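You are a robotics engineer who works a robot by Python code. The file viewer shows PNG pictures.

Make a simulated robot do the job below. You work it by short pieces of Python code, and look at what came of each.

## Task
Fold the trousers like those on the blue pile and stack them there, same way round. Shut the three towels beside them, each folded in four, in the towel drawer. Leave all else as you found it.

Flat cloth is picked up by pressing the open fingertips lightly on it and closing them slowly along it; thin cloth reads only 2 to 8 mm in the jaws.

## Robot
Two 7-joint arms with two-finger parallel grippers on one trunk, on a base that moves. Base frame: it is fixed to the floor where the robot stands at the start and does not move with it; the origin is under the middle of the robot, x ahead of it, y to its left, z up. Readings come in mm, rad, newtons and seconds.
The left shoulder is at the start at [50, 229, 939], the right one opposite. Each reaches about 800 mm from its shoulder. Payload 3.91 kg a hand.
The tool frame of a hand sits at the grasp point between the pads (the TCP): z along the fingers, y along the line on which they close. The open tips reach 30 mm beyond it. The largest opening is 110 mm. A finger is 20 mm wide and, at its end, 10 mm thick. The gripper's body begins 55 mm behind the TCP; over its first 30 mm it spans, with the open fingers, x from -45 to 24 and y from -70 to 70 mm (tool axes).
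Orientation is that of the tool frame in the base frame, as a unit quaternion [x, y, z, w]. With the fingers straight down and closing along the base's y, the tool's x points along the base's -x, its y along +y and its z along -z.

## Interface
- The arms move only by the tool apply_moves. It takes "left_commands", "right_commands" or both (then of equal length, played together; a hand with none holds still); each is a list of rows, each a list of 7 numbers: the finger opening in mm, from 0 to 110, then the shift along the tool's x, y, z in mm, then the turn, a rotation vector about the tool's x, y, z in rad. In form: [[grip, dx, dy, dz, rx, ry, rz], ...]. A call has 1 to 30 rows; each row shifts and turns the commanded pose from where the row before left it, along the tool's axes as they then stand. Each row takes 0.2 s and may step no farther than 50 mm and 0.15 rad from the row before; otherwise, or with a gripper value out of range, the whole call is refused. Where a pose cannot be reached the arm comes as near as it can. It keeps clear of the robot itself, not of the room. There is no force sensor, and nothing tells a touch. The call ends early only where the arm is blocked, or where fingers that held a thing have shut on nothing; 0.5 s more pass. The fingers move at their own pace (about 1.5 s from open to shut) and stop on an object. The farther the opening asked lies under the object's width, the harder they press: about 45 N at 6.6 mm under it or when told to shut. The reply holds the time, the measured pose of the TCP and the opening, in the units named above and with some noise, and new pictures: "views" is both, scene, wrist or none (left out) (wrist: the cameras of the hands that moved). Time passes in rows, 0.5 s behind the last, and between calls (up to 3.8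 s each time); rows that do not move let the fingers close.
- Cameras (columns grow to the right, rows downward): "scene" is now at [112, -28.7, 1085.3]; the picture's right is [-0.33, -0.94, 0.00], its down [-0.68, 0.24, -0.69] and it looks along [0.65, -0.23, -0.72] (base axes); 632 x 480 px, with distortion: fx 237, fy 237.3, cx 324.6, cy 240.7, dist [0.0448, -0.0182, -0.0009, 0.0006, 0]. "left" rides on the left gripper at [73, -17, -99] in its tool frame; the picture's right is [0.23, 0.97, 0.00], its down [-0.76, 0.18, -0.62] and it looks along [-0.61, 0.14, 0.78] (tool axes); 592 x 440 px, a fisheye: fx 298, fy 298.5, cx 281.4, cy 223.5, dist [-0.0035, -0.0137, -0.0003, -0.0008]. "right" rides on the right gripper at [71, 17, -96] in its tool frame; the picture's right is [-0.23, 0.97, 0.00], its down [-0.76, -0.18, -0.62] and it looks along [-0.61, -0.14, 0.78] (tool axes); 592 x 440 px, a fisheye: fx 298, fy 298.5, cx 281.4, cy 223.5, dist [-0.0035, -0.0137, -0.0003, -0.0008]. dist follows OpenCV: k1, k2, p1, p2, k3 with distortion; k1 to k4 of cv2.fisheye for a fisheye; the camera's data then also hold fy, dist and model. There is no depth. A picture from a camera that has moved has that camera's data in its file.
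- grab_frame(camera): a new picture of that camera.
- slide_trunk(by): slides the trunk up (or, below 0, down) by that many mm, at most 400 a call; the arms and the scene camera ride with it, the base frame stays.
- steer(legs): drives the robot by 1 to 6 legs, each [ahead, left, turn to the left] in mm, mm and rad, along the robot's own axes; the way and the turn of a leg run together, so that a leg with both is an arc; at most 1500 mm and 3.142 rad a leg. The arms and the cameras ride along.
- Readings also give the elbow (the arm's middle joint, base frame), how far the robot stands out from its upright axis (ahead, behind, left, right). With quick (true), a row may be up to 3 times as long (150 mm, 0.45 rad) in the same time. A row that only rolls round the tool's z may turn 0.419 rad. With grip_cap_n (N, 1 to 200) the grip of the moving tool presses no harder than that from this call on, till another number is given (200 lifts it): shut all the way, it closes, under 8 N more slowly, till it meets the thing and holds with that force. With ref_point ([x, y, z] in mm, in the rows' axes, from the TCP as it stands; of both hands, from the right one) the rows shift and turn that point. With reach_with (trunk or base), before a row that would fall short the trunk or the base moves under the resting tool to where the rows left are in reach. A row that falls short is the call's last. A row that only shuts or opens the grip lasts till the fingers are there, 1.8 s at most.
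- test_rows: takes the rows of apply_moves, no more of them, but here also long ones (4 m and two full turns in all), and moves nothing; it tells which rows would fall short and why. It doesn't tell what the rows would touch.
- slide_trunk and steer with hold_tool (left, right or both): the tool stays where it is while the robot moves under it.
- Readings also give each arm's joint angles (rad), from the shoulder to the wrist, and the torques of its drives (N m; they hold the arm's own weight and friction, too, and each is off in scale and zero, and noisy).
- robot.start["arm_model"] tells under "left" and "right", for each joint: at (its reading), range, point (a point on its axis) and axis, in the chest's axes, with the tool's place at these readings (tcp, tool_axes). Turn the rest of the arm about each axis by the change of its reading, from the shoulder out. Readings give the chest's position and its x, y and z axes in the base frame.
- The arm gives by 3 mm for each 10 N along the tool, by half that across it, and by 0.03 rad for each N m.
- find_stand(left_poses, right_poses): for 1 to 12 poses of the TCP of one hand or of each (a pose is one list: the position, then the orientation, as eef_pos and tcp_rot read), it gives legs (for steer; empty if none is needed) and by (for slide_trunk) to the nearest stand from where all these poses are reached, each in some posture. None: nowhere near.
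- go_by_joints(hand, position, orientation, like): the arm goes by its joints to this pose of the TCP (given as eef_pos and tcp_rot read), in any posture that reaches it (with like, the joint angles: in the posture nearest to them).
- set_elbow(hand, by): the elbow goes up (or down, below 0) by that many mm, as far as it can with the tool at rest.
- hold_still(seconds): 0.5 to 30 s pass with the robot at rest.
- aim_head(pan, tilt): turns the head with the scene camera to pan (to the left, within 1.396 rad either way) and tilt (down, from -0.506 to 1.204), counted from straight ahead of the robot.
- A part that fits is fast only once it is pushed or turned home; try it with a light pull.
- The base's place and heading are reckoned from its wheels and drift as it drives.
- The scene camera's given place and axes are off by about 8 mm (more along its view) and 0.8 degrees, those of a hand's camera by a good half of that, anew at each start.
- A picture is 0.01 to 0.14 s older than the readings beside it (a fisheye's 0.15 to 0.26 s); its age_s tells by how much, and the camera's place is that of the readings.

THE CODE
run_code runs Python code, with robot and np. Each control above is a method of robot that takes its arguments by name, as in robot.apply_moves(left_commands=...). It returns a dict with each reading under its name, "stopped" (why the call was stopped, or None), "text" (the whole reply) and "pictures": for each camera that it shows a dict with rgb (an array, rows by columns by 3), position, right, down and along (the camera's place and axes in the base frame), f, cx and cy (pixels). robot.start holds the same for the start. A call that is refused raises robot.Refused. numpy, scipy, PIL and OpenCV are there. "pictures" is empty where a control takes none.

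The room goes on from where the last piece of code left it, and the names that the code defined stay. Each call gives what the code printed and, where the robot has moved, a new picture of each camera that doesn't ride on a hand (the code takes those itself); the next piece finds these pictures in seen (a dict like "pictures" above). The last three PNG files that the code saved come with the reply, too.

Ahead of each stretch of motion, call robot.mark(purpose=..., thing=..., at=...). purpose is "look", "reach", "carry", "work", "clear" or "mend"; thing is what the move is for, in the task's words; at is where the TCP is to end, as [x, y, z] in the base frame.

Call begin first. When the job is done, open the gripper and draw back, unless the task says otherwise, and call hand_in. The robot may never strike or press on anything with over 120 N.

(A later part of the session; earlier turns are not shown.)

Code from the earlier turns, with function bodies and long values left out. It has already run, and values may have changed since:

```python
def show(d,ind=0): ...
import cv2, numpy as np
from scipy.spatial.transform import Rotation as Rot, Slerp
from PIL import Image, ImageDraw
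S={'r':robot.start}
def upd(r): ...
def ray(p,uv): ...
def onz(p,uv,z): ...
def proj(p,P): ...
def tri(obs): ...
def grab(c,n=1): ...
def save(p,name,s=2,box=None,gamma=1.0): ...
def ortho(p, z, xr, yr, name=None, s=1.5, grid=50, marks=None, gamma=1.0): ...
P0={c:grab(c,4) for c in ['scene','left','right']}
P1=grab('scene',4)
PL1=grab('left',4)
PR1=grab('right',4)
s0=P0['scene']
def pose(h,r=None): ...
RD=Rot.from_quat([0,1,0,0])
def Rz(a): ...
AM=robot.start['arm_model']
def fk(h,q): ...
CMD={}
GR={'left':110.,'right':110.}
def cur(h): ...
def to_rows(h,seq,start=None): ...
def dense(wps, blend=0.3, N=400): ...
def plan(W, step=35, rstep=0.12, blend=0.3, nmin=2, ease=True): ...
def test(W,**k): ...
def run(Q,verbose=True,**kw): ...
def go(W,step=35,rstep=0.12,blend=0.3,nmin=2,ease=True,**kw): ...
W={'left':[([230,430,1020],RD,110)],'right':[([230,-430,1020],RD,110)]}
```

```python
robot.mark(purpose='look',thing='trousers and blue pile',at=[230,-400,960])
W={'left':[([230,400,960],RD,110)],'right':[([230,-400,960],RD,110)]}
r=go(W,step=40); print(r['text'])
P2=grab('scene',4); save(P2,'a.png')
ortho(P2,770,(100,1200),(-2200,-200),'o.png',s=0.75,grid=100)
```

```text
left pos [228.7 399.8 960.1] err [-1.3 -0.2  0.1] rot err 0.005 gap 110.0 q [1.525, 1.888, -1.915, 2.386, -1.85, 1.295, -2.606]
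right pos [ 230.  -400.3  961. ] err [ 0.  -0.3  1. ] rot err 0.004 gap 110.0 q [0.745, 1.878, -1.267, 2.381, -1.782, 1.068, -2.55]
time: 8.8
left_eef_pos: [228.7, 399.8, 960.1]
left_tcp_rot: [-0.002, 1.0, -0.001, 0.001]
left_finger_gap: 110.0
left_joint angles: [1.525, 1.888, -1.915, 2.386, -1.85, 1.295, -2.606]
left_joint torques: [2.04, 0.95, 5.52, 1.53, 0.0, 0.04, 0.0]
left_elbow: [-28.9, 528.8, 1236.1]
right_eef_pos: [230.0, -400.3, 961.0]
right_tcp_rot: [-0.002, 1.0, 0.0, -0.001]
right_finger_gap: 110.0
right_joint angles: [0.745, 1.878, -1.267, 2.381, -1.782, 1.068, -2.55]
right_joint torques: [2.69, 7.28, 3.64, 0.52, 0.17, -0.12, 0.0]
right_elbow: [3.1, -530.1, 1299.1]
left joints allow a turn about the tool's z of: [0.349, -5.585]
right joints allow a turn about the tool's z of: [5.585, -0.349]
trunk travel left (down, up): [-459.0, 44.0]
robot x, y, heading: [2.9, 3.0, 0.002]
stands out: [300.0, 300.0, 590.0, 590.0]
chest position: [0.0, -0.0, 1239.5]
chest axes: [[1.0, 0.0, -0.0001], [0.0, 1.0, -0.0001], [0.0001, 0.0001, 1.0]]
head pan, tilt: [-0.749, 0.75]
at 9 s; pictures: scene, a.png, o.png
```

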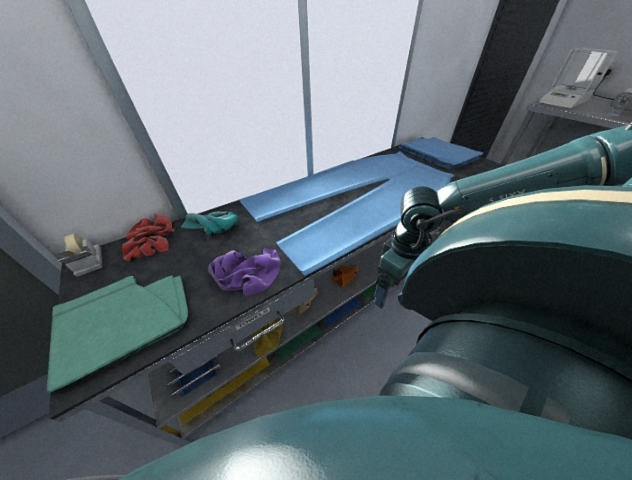

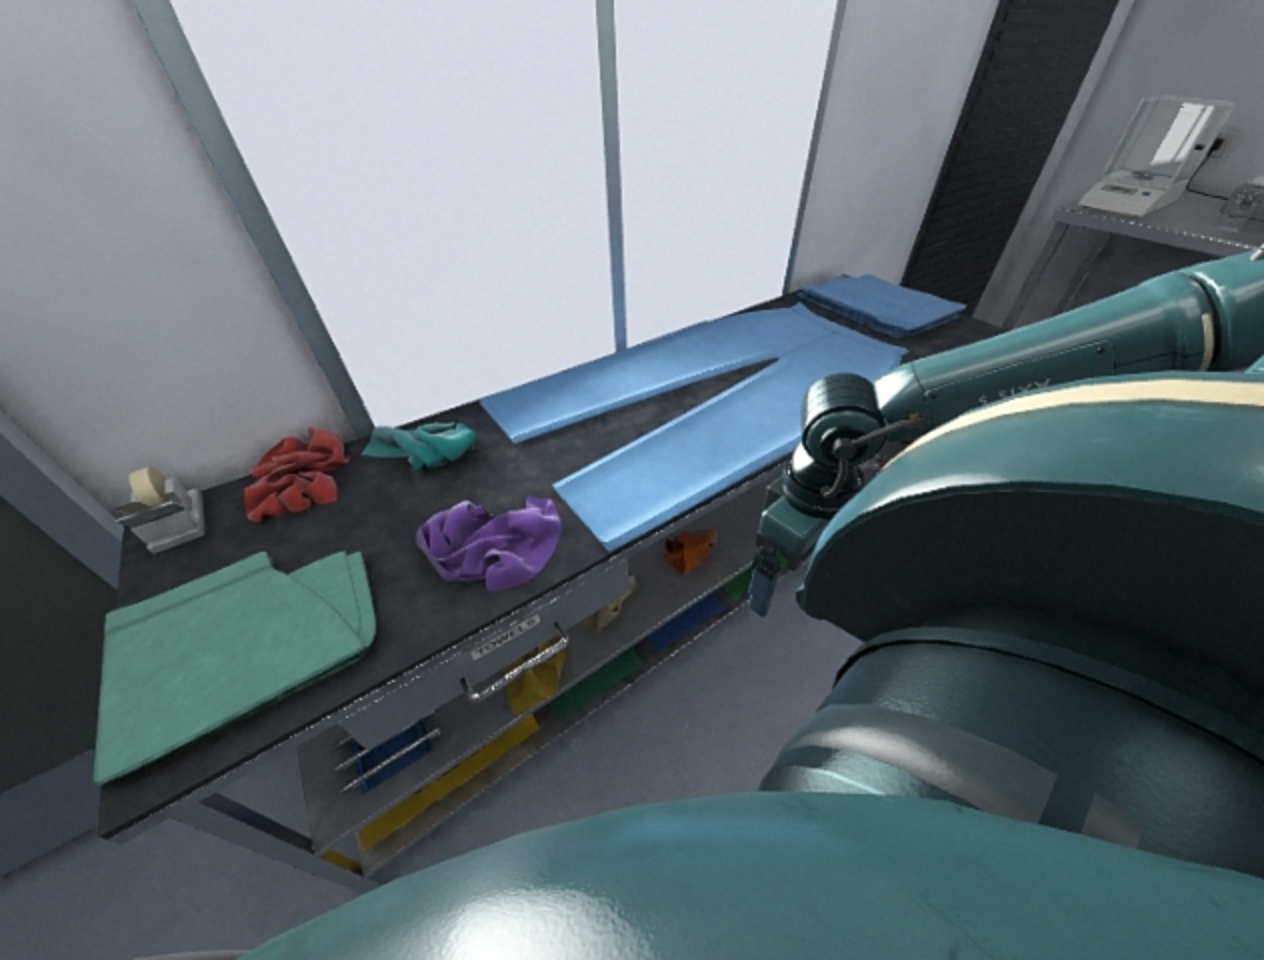

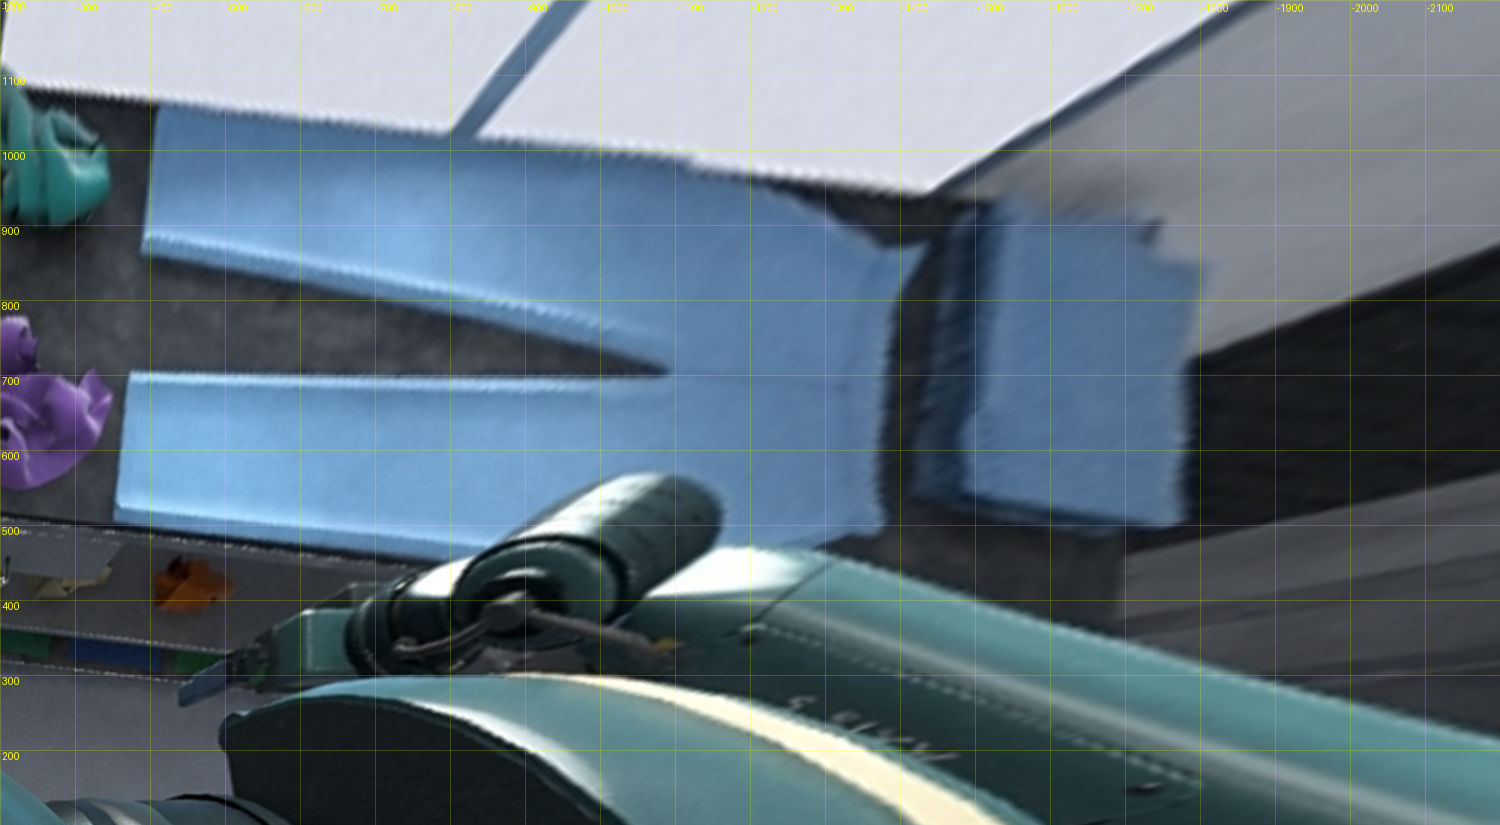

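```python
TF={'o':np.array([550.,0.]),'th':-0.114}
def T2B(u,v,z=None):
    th=TF['th']; p=TF['o']+u*np.array([np.cos(th),np.sin(th)])+v*np.array([-np.sin(th),np.cos(th)])
    return p if z is None else np.r_[p,z]
def B2T(p):
    p=np.array(p,float); th=TF['th']; d=p[...,:2]-TF['o']
    u=d[...,0]*np.cos(th)+d[...,1]*np.sin(th); v=-d[...,0]*np.sin(th)+d[...,1]*np.cos(th)
    return np.stack([u,v]+([p[...,2]] if p.shape[-1]==3 else []),-1)
def base(): return np.array(S['r']['robot x, y, heading'])
def leg_to(u,v,dth=0):
    b=base(); t=T2B(u,v); turn=TF['th']+dth-b[2]; a=b[2]+turn/2; d=t-b[:2]
    k=1 if abs(turn)<1e-6 else (turn/2)/np.sin(turn/2)
    return [float(k*(d[0]*np.cos(a)+d[1]*np.sin(a))),float(k*(-d[0]*np.sin(a)+d[1]*np.cos(a))),float(turn)]
def orthoT(p,z,ur,vr,name=None,s=1.5,grid=50,marks=None,gamma=1.0,lines=None):
    us=np.arange(ur[1],ur[0],-1/s); vs=np.arange(vr[1],vr[0],-1/s)
    U,V=np.meshgrid(us,vs,indexing='ij'); th=TF['th']
    X=TF['o'][0]+U*np.cos(th)-V*np.sin(th); Y=TF['o'][1]+U*np.sin(th)+V*np.cos(th)
    uv=proj(p,np.c_[X.ravel(),Y.ravel(),np.full(X.size,z)]).astype(np.float32)
    a=cv2.remap(p['rgb'],uv[:,0].reshape(X.shape),uv[:,1].reshape(X.shape),cv2.INTER_CUBIC)
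    if gamma!=1: a=(255*(a/255.)**gamma).astype(np.uint8)
    im=Image.fromarray(a); d=ImageDraw.Draw(im,'RGBA')
    if grid:
        for x in range(int(np.ceil(ur[0]/grid))*grid,int(ur[1])+1,grid):
            v=(ur[1]-x)*s; d.line([(0,v),(im.width,v)],fill=(255,255,0,45)); d.text((2,v),str(x),fill=(255,255,0,255))
        for y in range(int(np.ceil(vr[0]/grid))*grid,int(vr[1])+1,grid):
            u=(vr[1]-y)*s; d.line([(u,0),(u,im.height)],fill=(255,255,0,45)); d.text((u+2,2),str(y),fill=(255,255,0,255))
    for m in marks or []:
        u=(vr[1]-m[1])*s;v=(ur[1]-m[0])*s; d.ellipse([u-3,v-3,u+3,v+3],outline=(255,0,0,255))
    if name: im.save(name)
    return im
print(B2T(base()[:2]), leg_to(-400,-1300))
robot.mark(purpose='look',thing='blue pile',at=list(T2B(-170,-1700,960)))
r=upd(robot.steer(legs=[leg_to(-400,-1300)]))
print(r['text'])
r=upd(robot.aim_head(pan=-0.1,tilt=0.85))
P3=grab('scene',6); save(P3,'a.png')
orthoT(P3,770,(-100,700),(-1900,-300),'o.png',s=0.9,grid=100)
print(B2T(base()[:2]))
```

```text
[-543.89005237  -59.25386853] [71.76539183324145, -1247.7001523894633, -0.116]
time: 20.0
left_eef_pos: [279.5, -865.6, 960.3]
left_tcp_rot: [0.065, 0.998, 0.0, 0.001]
left_finger_gap: 110.0
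left_joint angles: [1.525, 1.885, -1.915, 2.386, -1.85, 1.297, -2.602]
left_joint torques: [1.91, 1.64, 5.18, 1.55, 0.09, -0.07, -0.03]
left_elbow: [41.0, -703.2, 1236.0]
right_eef_pos: [175.1, -1658.1, 960.9]
right_tcp_rot: [0.065, 0.998, 0.0, -0.001]
right_finger_gap: 110.0
right_joint angles: [0.747, 1.876, -1.267, 2.381, -1.782, 1.072, -2.548]
right_joint torques: [2.5, 6.98, 3.95, 0.81, 0.03, 0.01, 0.06]
right_elbow: [-67.0, -1758.0, 1299.0]
trunk travel left (down, up): [-460.0, 43.0]
robot x, y, heading: [0.2, -1227.9, -0.132]
stands out: [300.0, 300.0, 590.0, 590.0]
chest position: [-0.2, -1231.1, 1239.4]
chest axes: [[0.9912, -0.1321, -0.0003], [0.1321, 0.9912, -0.0003], [0.0003, 0.0003, 1.0]]
head pan, tilt: [-0.749, 0.75]
[ -406.54229275 -1282.57062348]
at 21 s; pictures: scene, a.png, o.png
```

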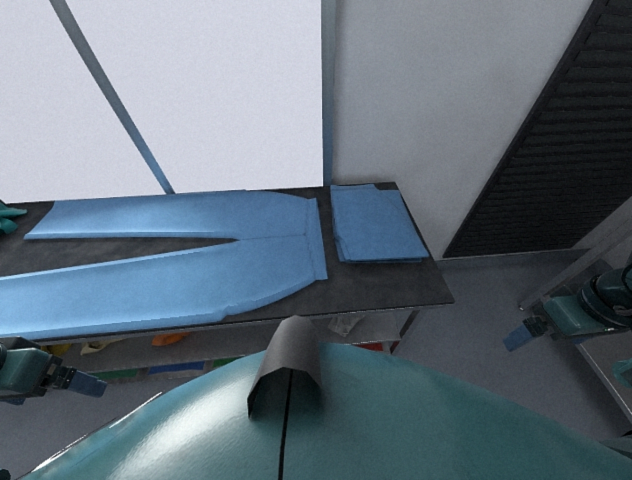

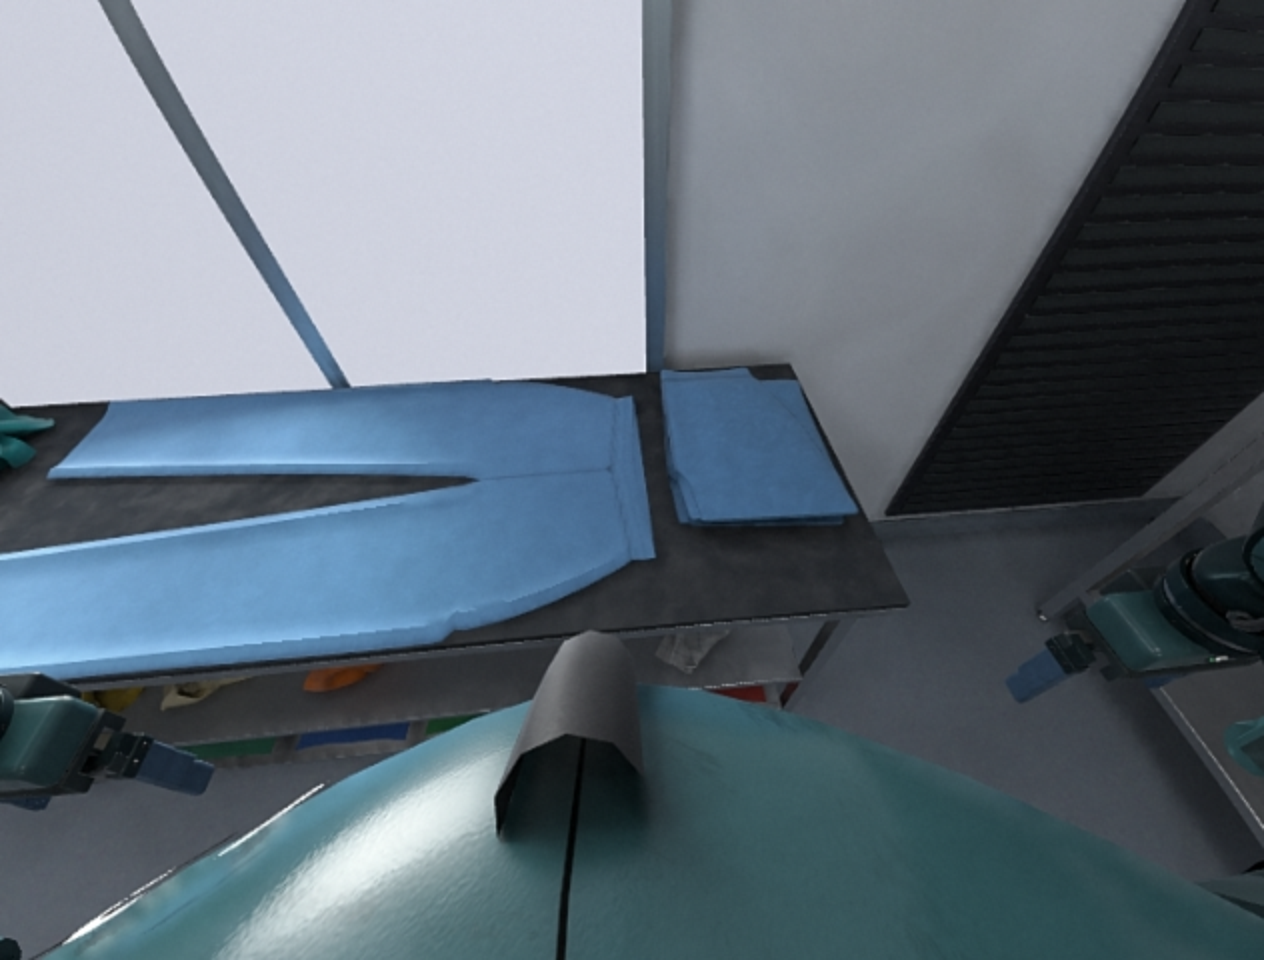

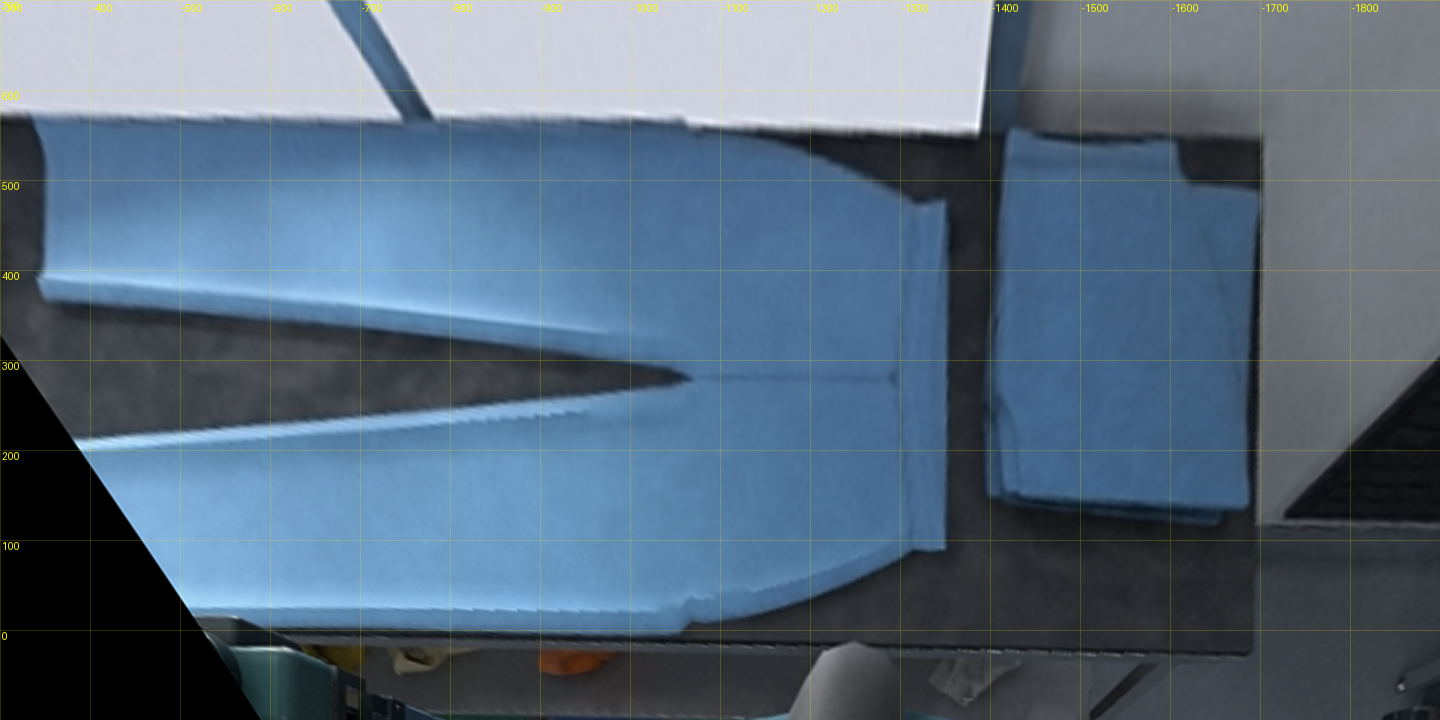

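```python
P3=grab('scene',24)
def enh(p,box,name,s=8,lo=None,hi=None,ch=None):
    a=p['rgb'][box[1]:box[3],box[0]:box[2]].astype(float)
    if ch is not None: a=a[...,ch]
    lo=np.percentile(a,1) if lo is None else lo; hi=np.percentile(a,99.5) if hi is None else hi
    a=np.clip((a-lo)/(hi-lo),0,1)*255
    Image.fromarray(a.astype(np.uint8)).resize((int((box[2]-box[0])*s),int((box[3]-box[1])*s)),Image.BICUBIC).save(name)
enh(P3,(315,172,445,275),'a.png',s=9)
enh(P2,(385,125,495,180),'b.png',s=11)
enh(P0['scene'],(560,65,632,125),'c.png',s=12)
```

```text
at 21 s; pictures: a.png, b.png, c.png
```

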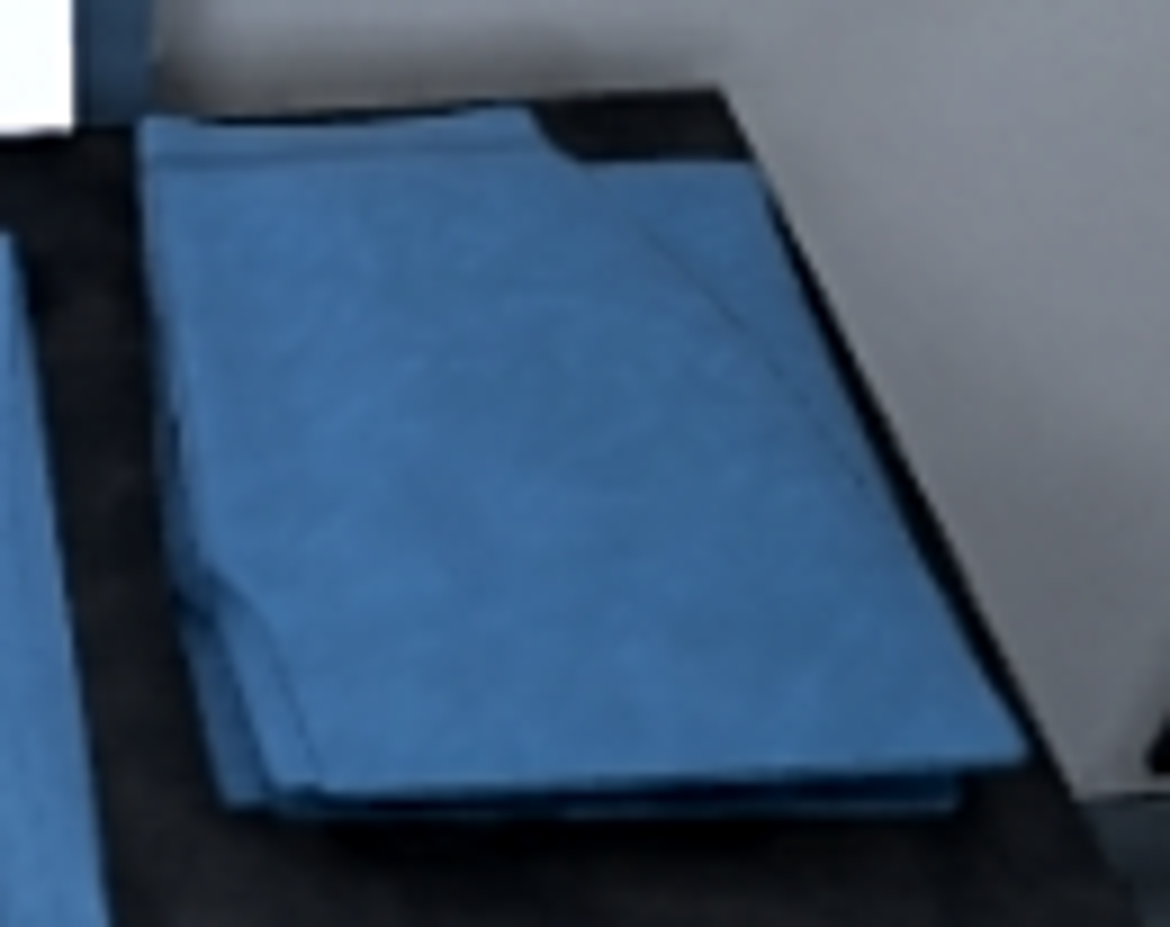

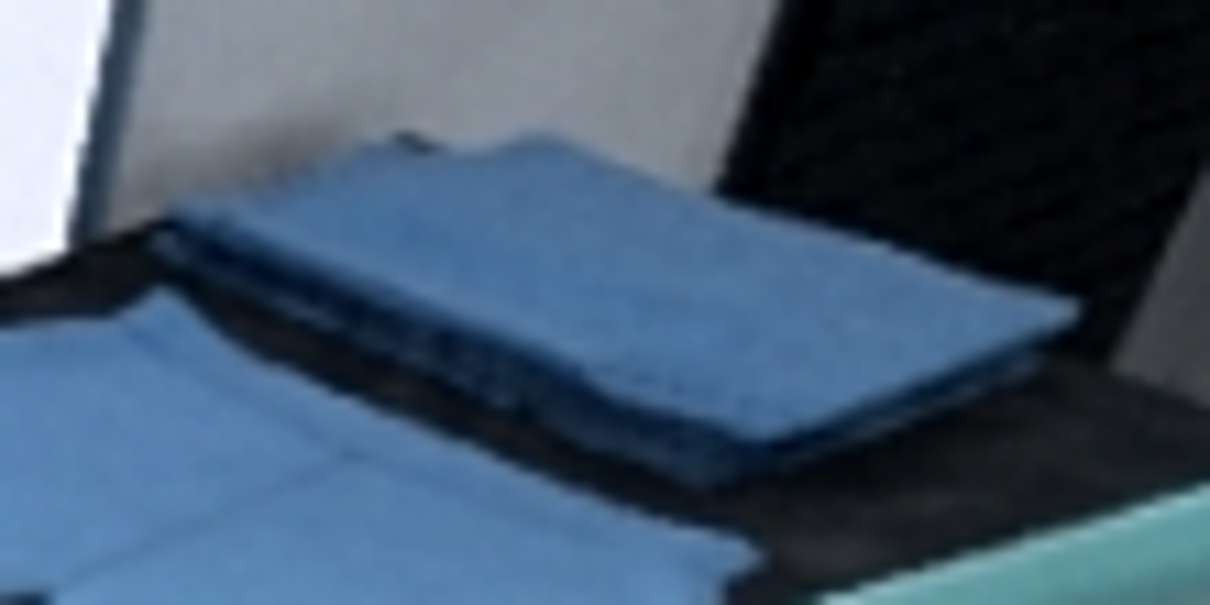

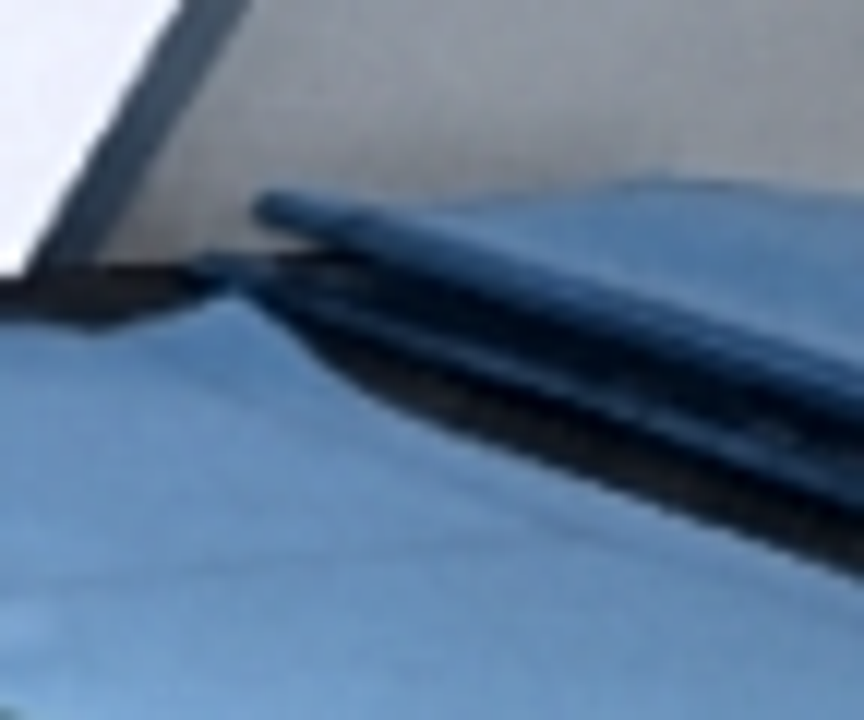

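```python
s0=P0['scene']
enh(s0,(80,200,340,370),'a.png',s=5)
enh(P1,(40,320,300,450),'b.png',s=5)
enh(P3,(340,280,470,370),'c.png',s=9)
```

```text
at 21 s; pictures: a.png, b.png, c.png
```

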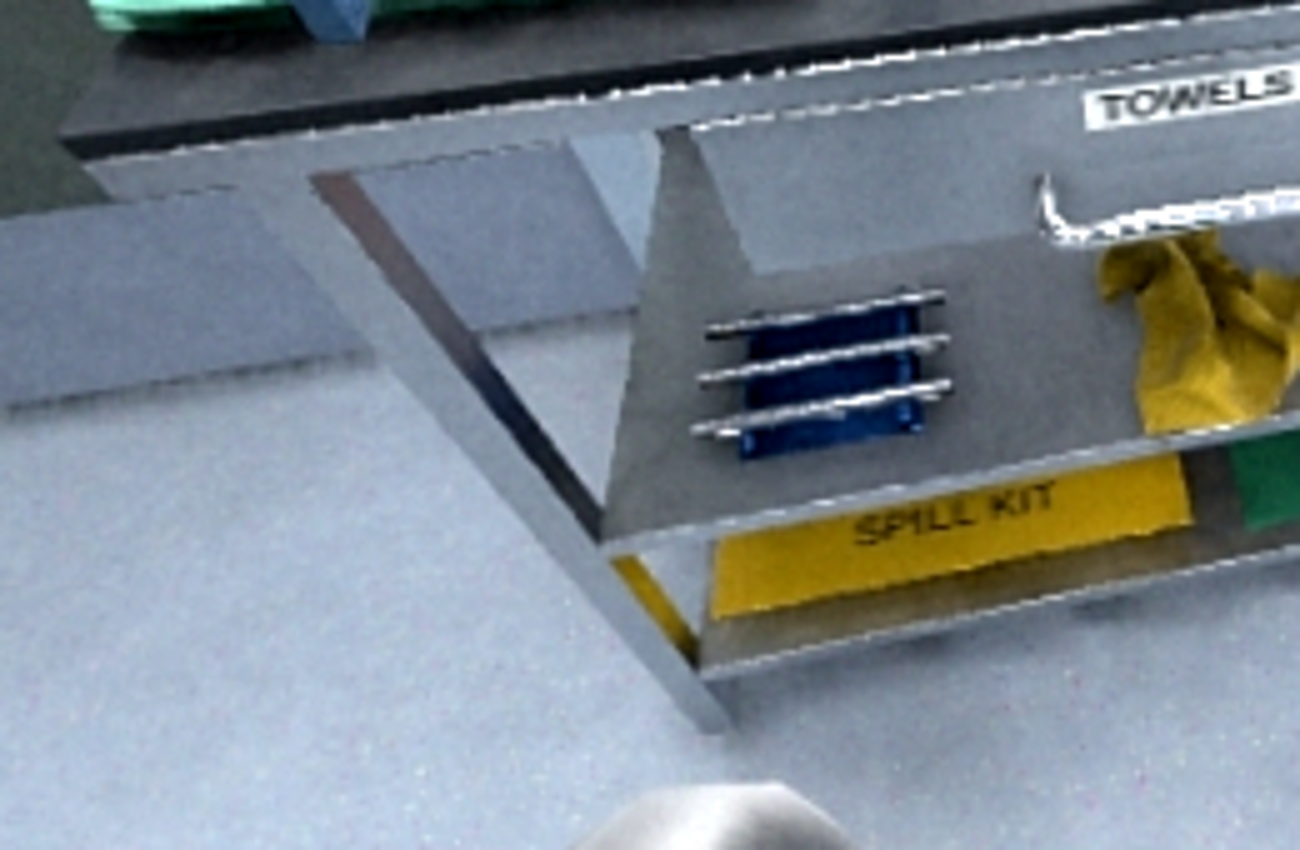

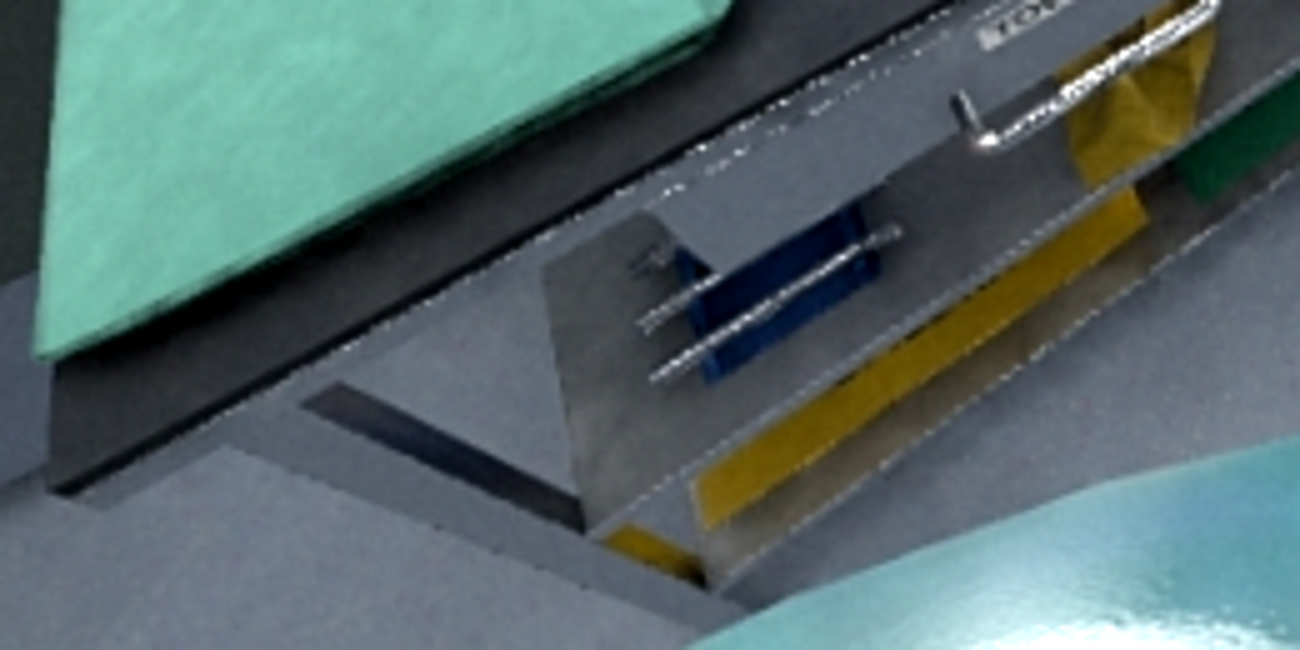

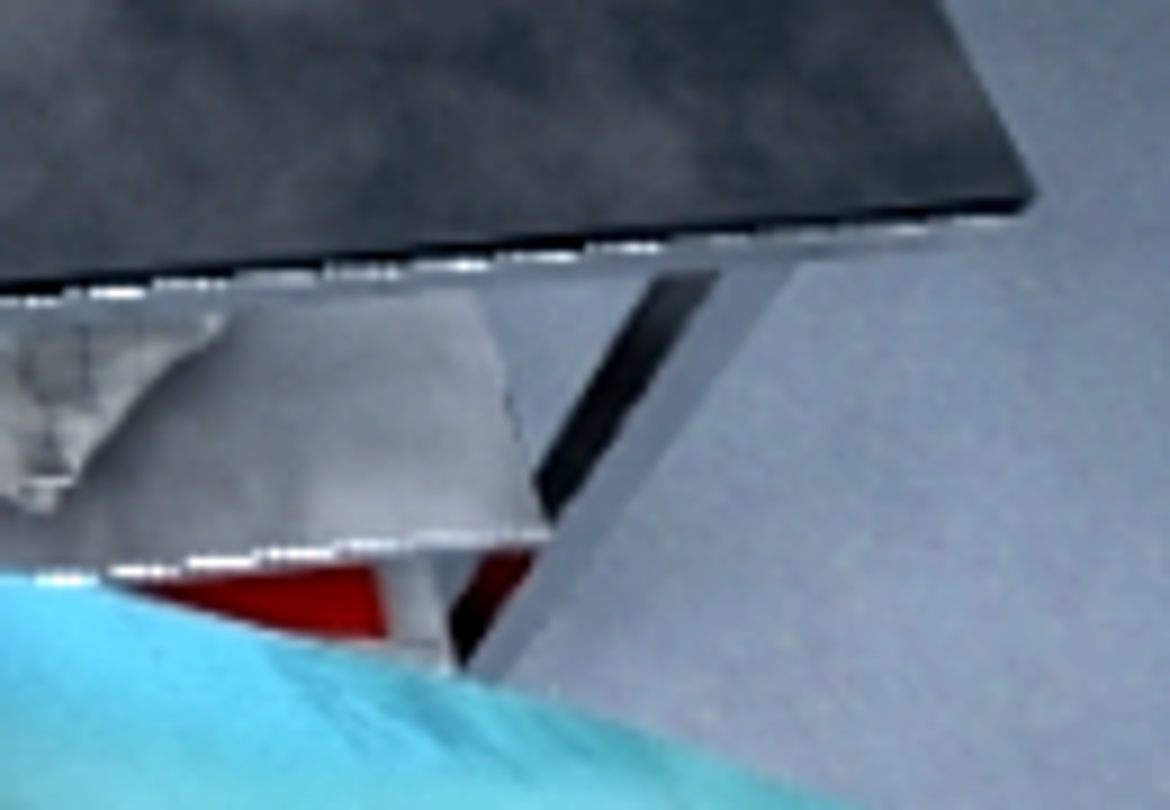

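```python
a=lambda x,y:np.array([80+x/5-.5,200+y/5-.5]); b=lambda x,y:np.array([40+x/5-.5,320+y/5-.5])
print('foot',B2T(onz(s0,a(722,735),0)))
for p,q in [((603,548),(588,537)),((698,675),(708,590)),((62,137),(47,488)),((1040,175),(957,95)),((752,275),(716,275))]:
    X,e=tri([(s0,a(*p)),(P1,b(*q))]); print(B2T(X),e)
X,e=tri([(s0,a(603,548)),(P0['right'],(1025/2,238/2)),(P0['left'],(673/2,283/2))]);print(B2T(X),e)
X,e=tri([(s0,a(698,675)),(P0['right'],(945/2,190/2)),(P0['left'],(648/2,232/2))]);print(B2T(X),e)
X,e=tri([(s0,a(62,137)),(P1,b(47,488)),(PR1,(1116/2,243/2)),(PL1,(745/2,311/2))]);print(B2T(X),e)
PL3=grab('left',6);PR3=grab('right',6)
save(PL3,'l.png');save(PR3,'r.png')
```

```text
foot [[ 48.79212395 268.68967679   0.        ]]
[ 51.21265597 255.02484875 325.90137911] [array([-0.8,  0.4]), array([ 0.6, -0.8])]
[ 53.61551045 257.96609567 109.03158712] [array([-0.4,  0.3]), array([ 0.3, -0.4])]
[  3.68591286 290.33005078 761.65169017] [array([-1.1,  0.4]), array([ 0.8, -0.9])]
[ -8.74308252 -79.3550649  674.95349765] [array([-0.1,  0. ]), array([ 0., -0.])]
[  1.16413979  71.00986356 626.28649568] [array([-0.5,  0.1]), array([ 0.4, -0.3])]
[ 51.741646   244.53716165 337.28651045] [array([ 1.3, -2. ]), array([-1. , -2.1]), array([2.6, 0.5])]
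[ 51.58740845 242.72695767 137.68344949] [array([ 1.3, -3. ]), array([-1.6, -2.1]), array([ 3.4, -0.2])]
[  6.42084306 287.61675059 760.95732378] [array([ 1.3, -0.4]), array([ 2.6, -2.8]), array([-0.5,  0.3]), array([ 4.3, -0.9])]
at 21 s; pictures: l.png, r.png
```

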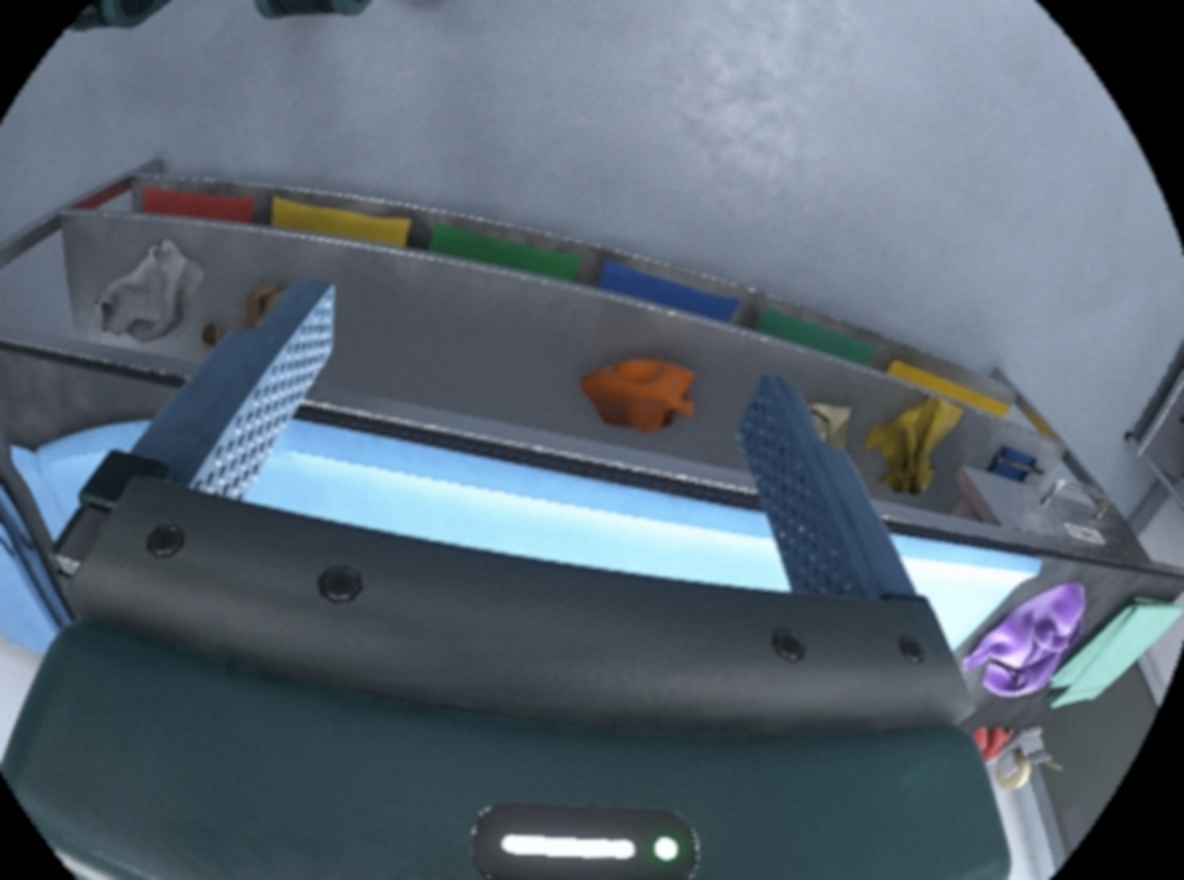

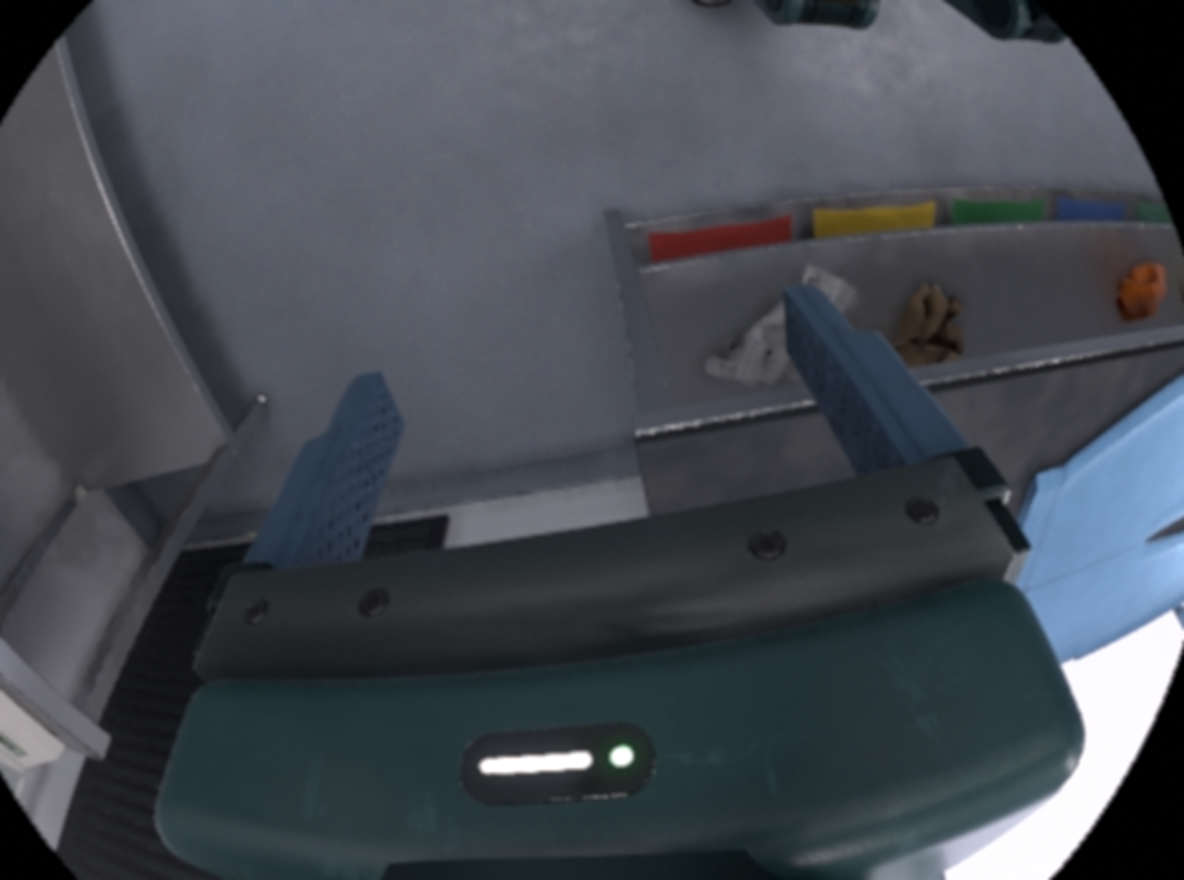

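```python
PL3=grab('left',20)
enh(PL3,(0,215,70,335),'a.png',s=8)
# right bench leg foot, wheels
print('bench foot',B2T(onz(P3,(1043/2,612/2),0)),B2T(onz(PR3,(262/2,401/2),0)))
print('bench leg2',B2T(onz(PR3,(82/2,492/2),0)))
print('wheel',B2T(onz(PR3,(820/2,27/2),60)),B2T(onz(PR3,(1040/2,42/2),60)),B2T(onz(PL3,(315/2,15/2),60)),B2T(onz(PL3,(110/2,30/2),60)), B2T(base()[:2]))
X,e=tri([(P3,(907/2,604/2)),(PR3,(636/2,438/2))]);print('table corner',B2T(X),e)
X,e=tri([(P3,(655/2,558/2)),(PR3,(1037/2,473/2)),(PL3,(14/2,447/2))]);print('waist corner',B2T(X),e)
enh(P3,(480,220,632,420),'b.png',s=5)
```

```text
bench foot [[  240.47912969 -2574.39307146     0.        ]] [[  257.68392502 -2526.9796393      0.        ]]
bench leg2 [[  364.78146014 -3436.34424014     0.        ]]
wheel [[ -232.83566184 -1248.00514055    60.        ]] [[-231.26918676 -731.88516871   60.        ]] [[ -250.94596803 -1321.67866493    60.        ]] [[ -257.8939724  -1782.94476114    60.        ]] [ -406.54229275 -1282.57062348]
table corner [  -28.36489829 -1684.86772422   771.13433609] [array([-0.2,  0.8]), array([-0.4,  1.8])]
waist corner [   90.07486619 -1349.62475976   768.74080283] [array([-0.3, -0.5]), array([-0.1,  0. ]), array([-0.2, -0.9])]
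at 21 s; pictures: a.png, b.png
```

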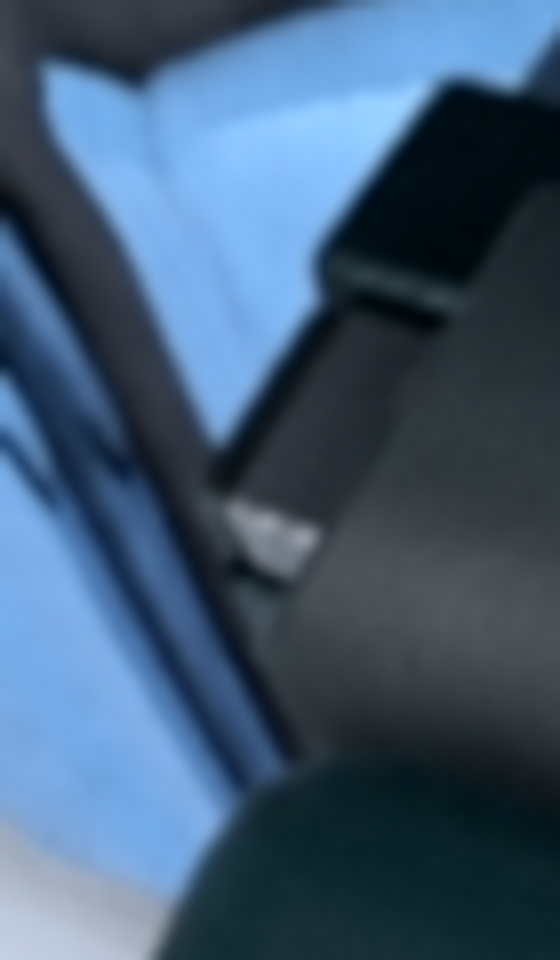

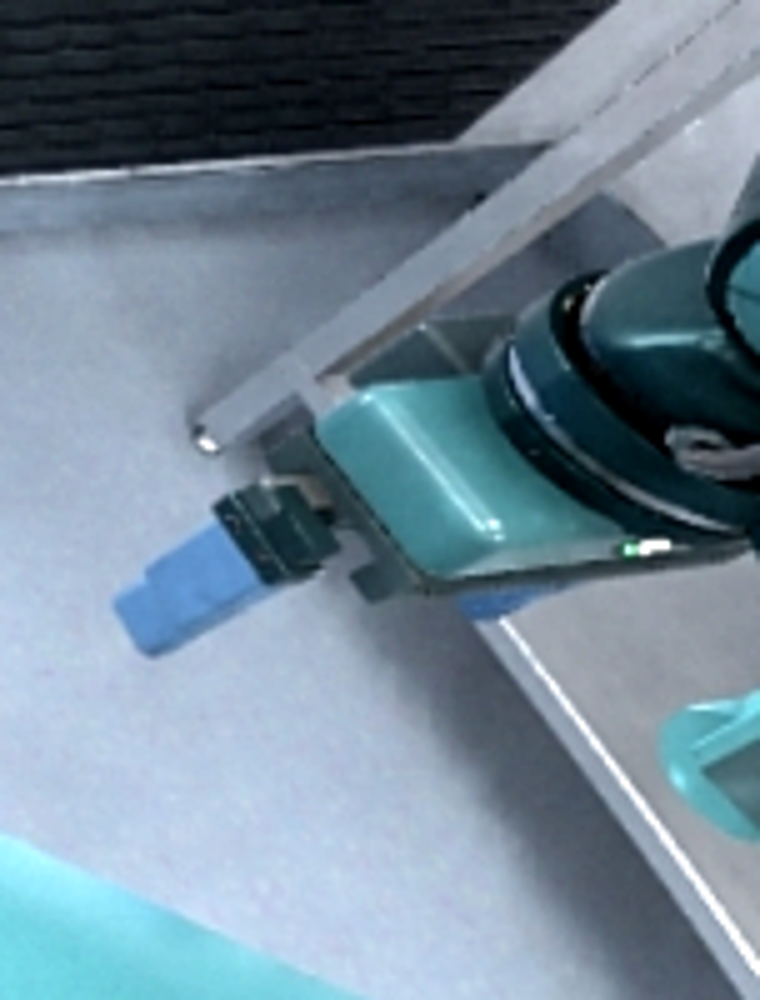

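```python
def TR(yaw=0,tilt=0,spin=0):
    # fingers down, then tilted by tilt toward the direction yaw (table frame); spin about the fingers (ccw from above); spin 0: camera on the near/under side
    return Rz(TF['th']+yaw)*Rot.from_rotvec([0,-tilt,0])*Rz(spin)*RD
CAMO={'left':np.array([73,-17,-99.]),'right':np.array([71,17,-96.])}
R=TR(np.radians(-25),np.radians(62))
cam=T2B(0,-1350,838); tcp=cam-R.apply(CAMO['right'])
print(B2T(tcp),B2T(tcp+R.apply([0,0,30])),R.apply([0,0,1]))
W={'right':[(T2B(0,-1530,930),TR(np.radians(-15),np.radians(35)),110),(tcp,R,110)]}
r=test(W)
if 'every row is in reach' in r['text']:
    robot.mark(purpose='look',thing='layers of the blue pile',at=list(tcp))
    go(W)
    PR4=grab('right',16); save(PR4['rgb'][::-1,::-1],'r.png',s=2.5)
```

```text
[   99.84631538 -1415.31652612   855.62000907] [  123.85298375 -1426.51101943   841.53586218] [ 0.75258107 -0.46175555 -0.46947156]
13 rows: every row is in reach
right pos [  488.9 -1417.3   856.1] err [0.7 0.2 0.5] rot err 0.003 gap 110.0 q [1.293, 0.204, -2.244, 1.567, -2.854, 1.553, -0.763]
at 25 s; pictures: scene, r.png
```

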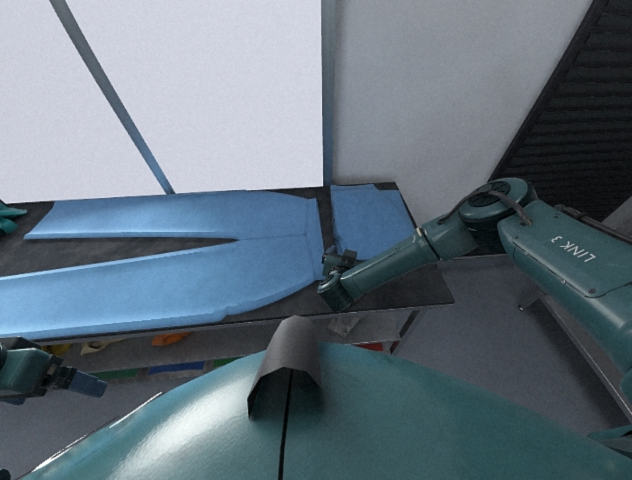

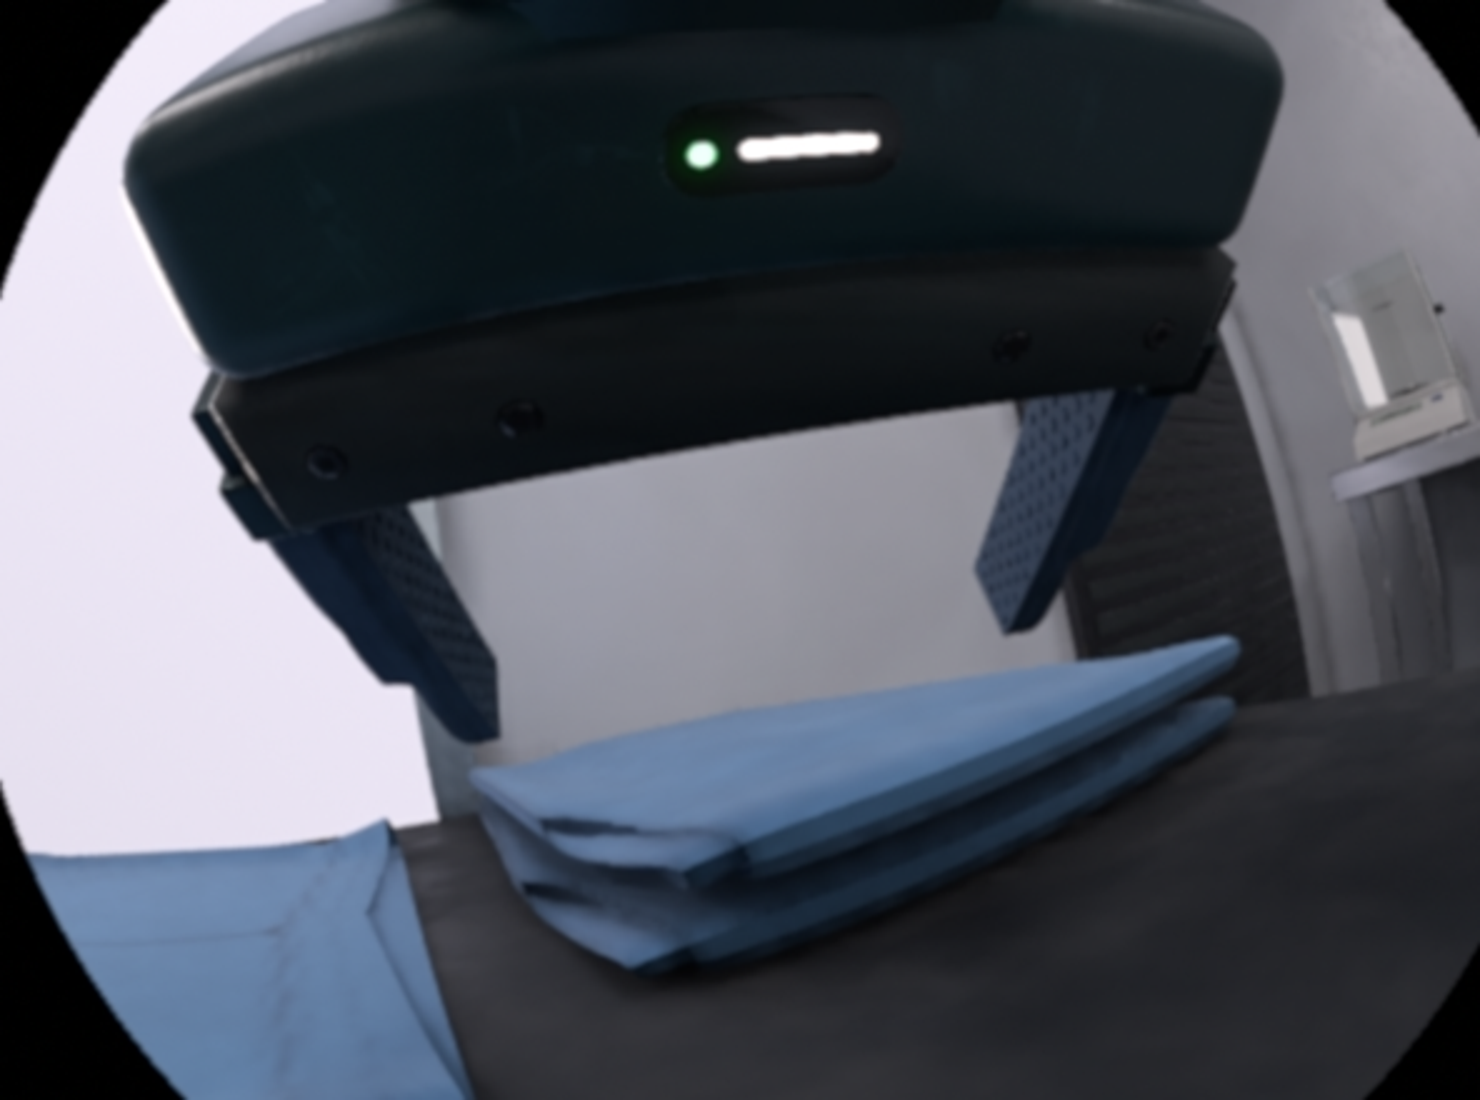

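```python
PR4=grab('right',30)
q=dict(PR4); q['rgb']=PR4['rgb'][::-1,::-1]
enh(q,(175,285,345,405),'a.png',s=8,hi=190)
enh(q,(330,240,510,370),'b.png',s=8,hi=190)
f=lambda x,y:np.array([591.5-x/2.5,439.5-y/2.5])
g=lambda x,y:np.array([315+x/9-.5,172+y/9-.5])
for n,p,q2 in [('top near right',(1238,643),(1028,755)),('low near right',(1235,706),(957,800)),('top far left',(470,775),(140,120)),('top near left',(683,873),(268,785)),('low near left',(630,966),(227,803)),('waist far corner',(388,820),(12,232))]:
    X,e=tri([(PR4,f(*p)),(P3,g(*q2))]);print(n,np.round(B2T(X)),e)
```

```text
top near right [  129. -1668.   798.] [array([-7.7, -1.4]), array([-1.6, -2.6])]
low near right [  129. -1651.   774.] [array([-7.5, -1.6]), array([-1.4, -2.5])]
top far left [  507. -1412.   805.] [array([-0.7,  0.1]), array([-0.3,  0. ])]
top near left [  134. -1405.   802.] [array([-4.7,  0.4]), array([-0.7, -0.2])]
low near left [  141. -1393.   784.] [array([-5.6,  0.9]), array([-0.9, -0.1])]
waist far corner [  453. -1350.   791.] [array([-0.1, -0. ]), array([-0.,  0.])]
at 25 s; pictures: a.png, b.png
```

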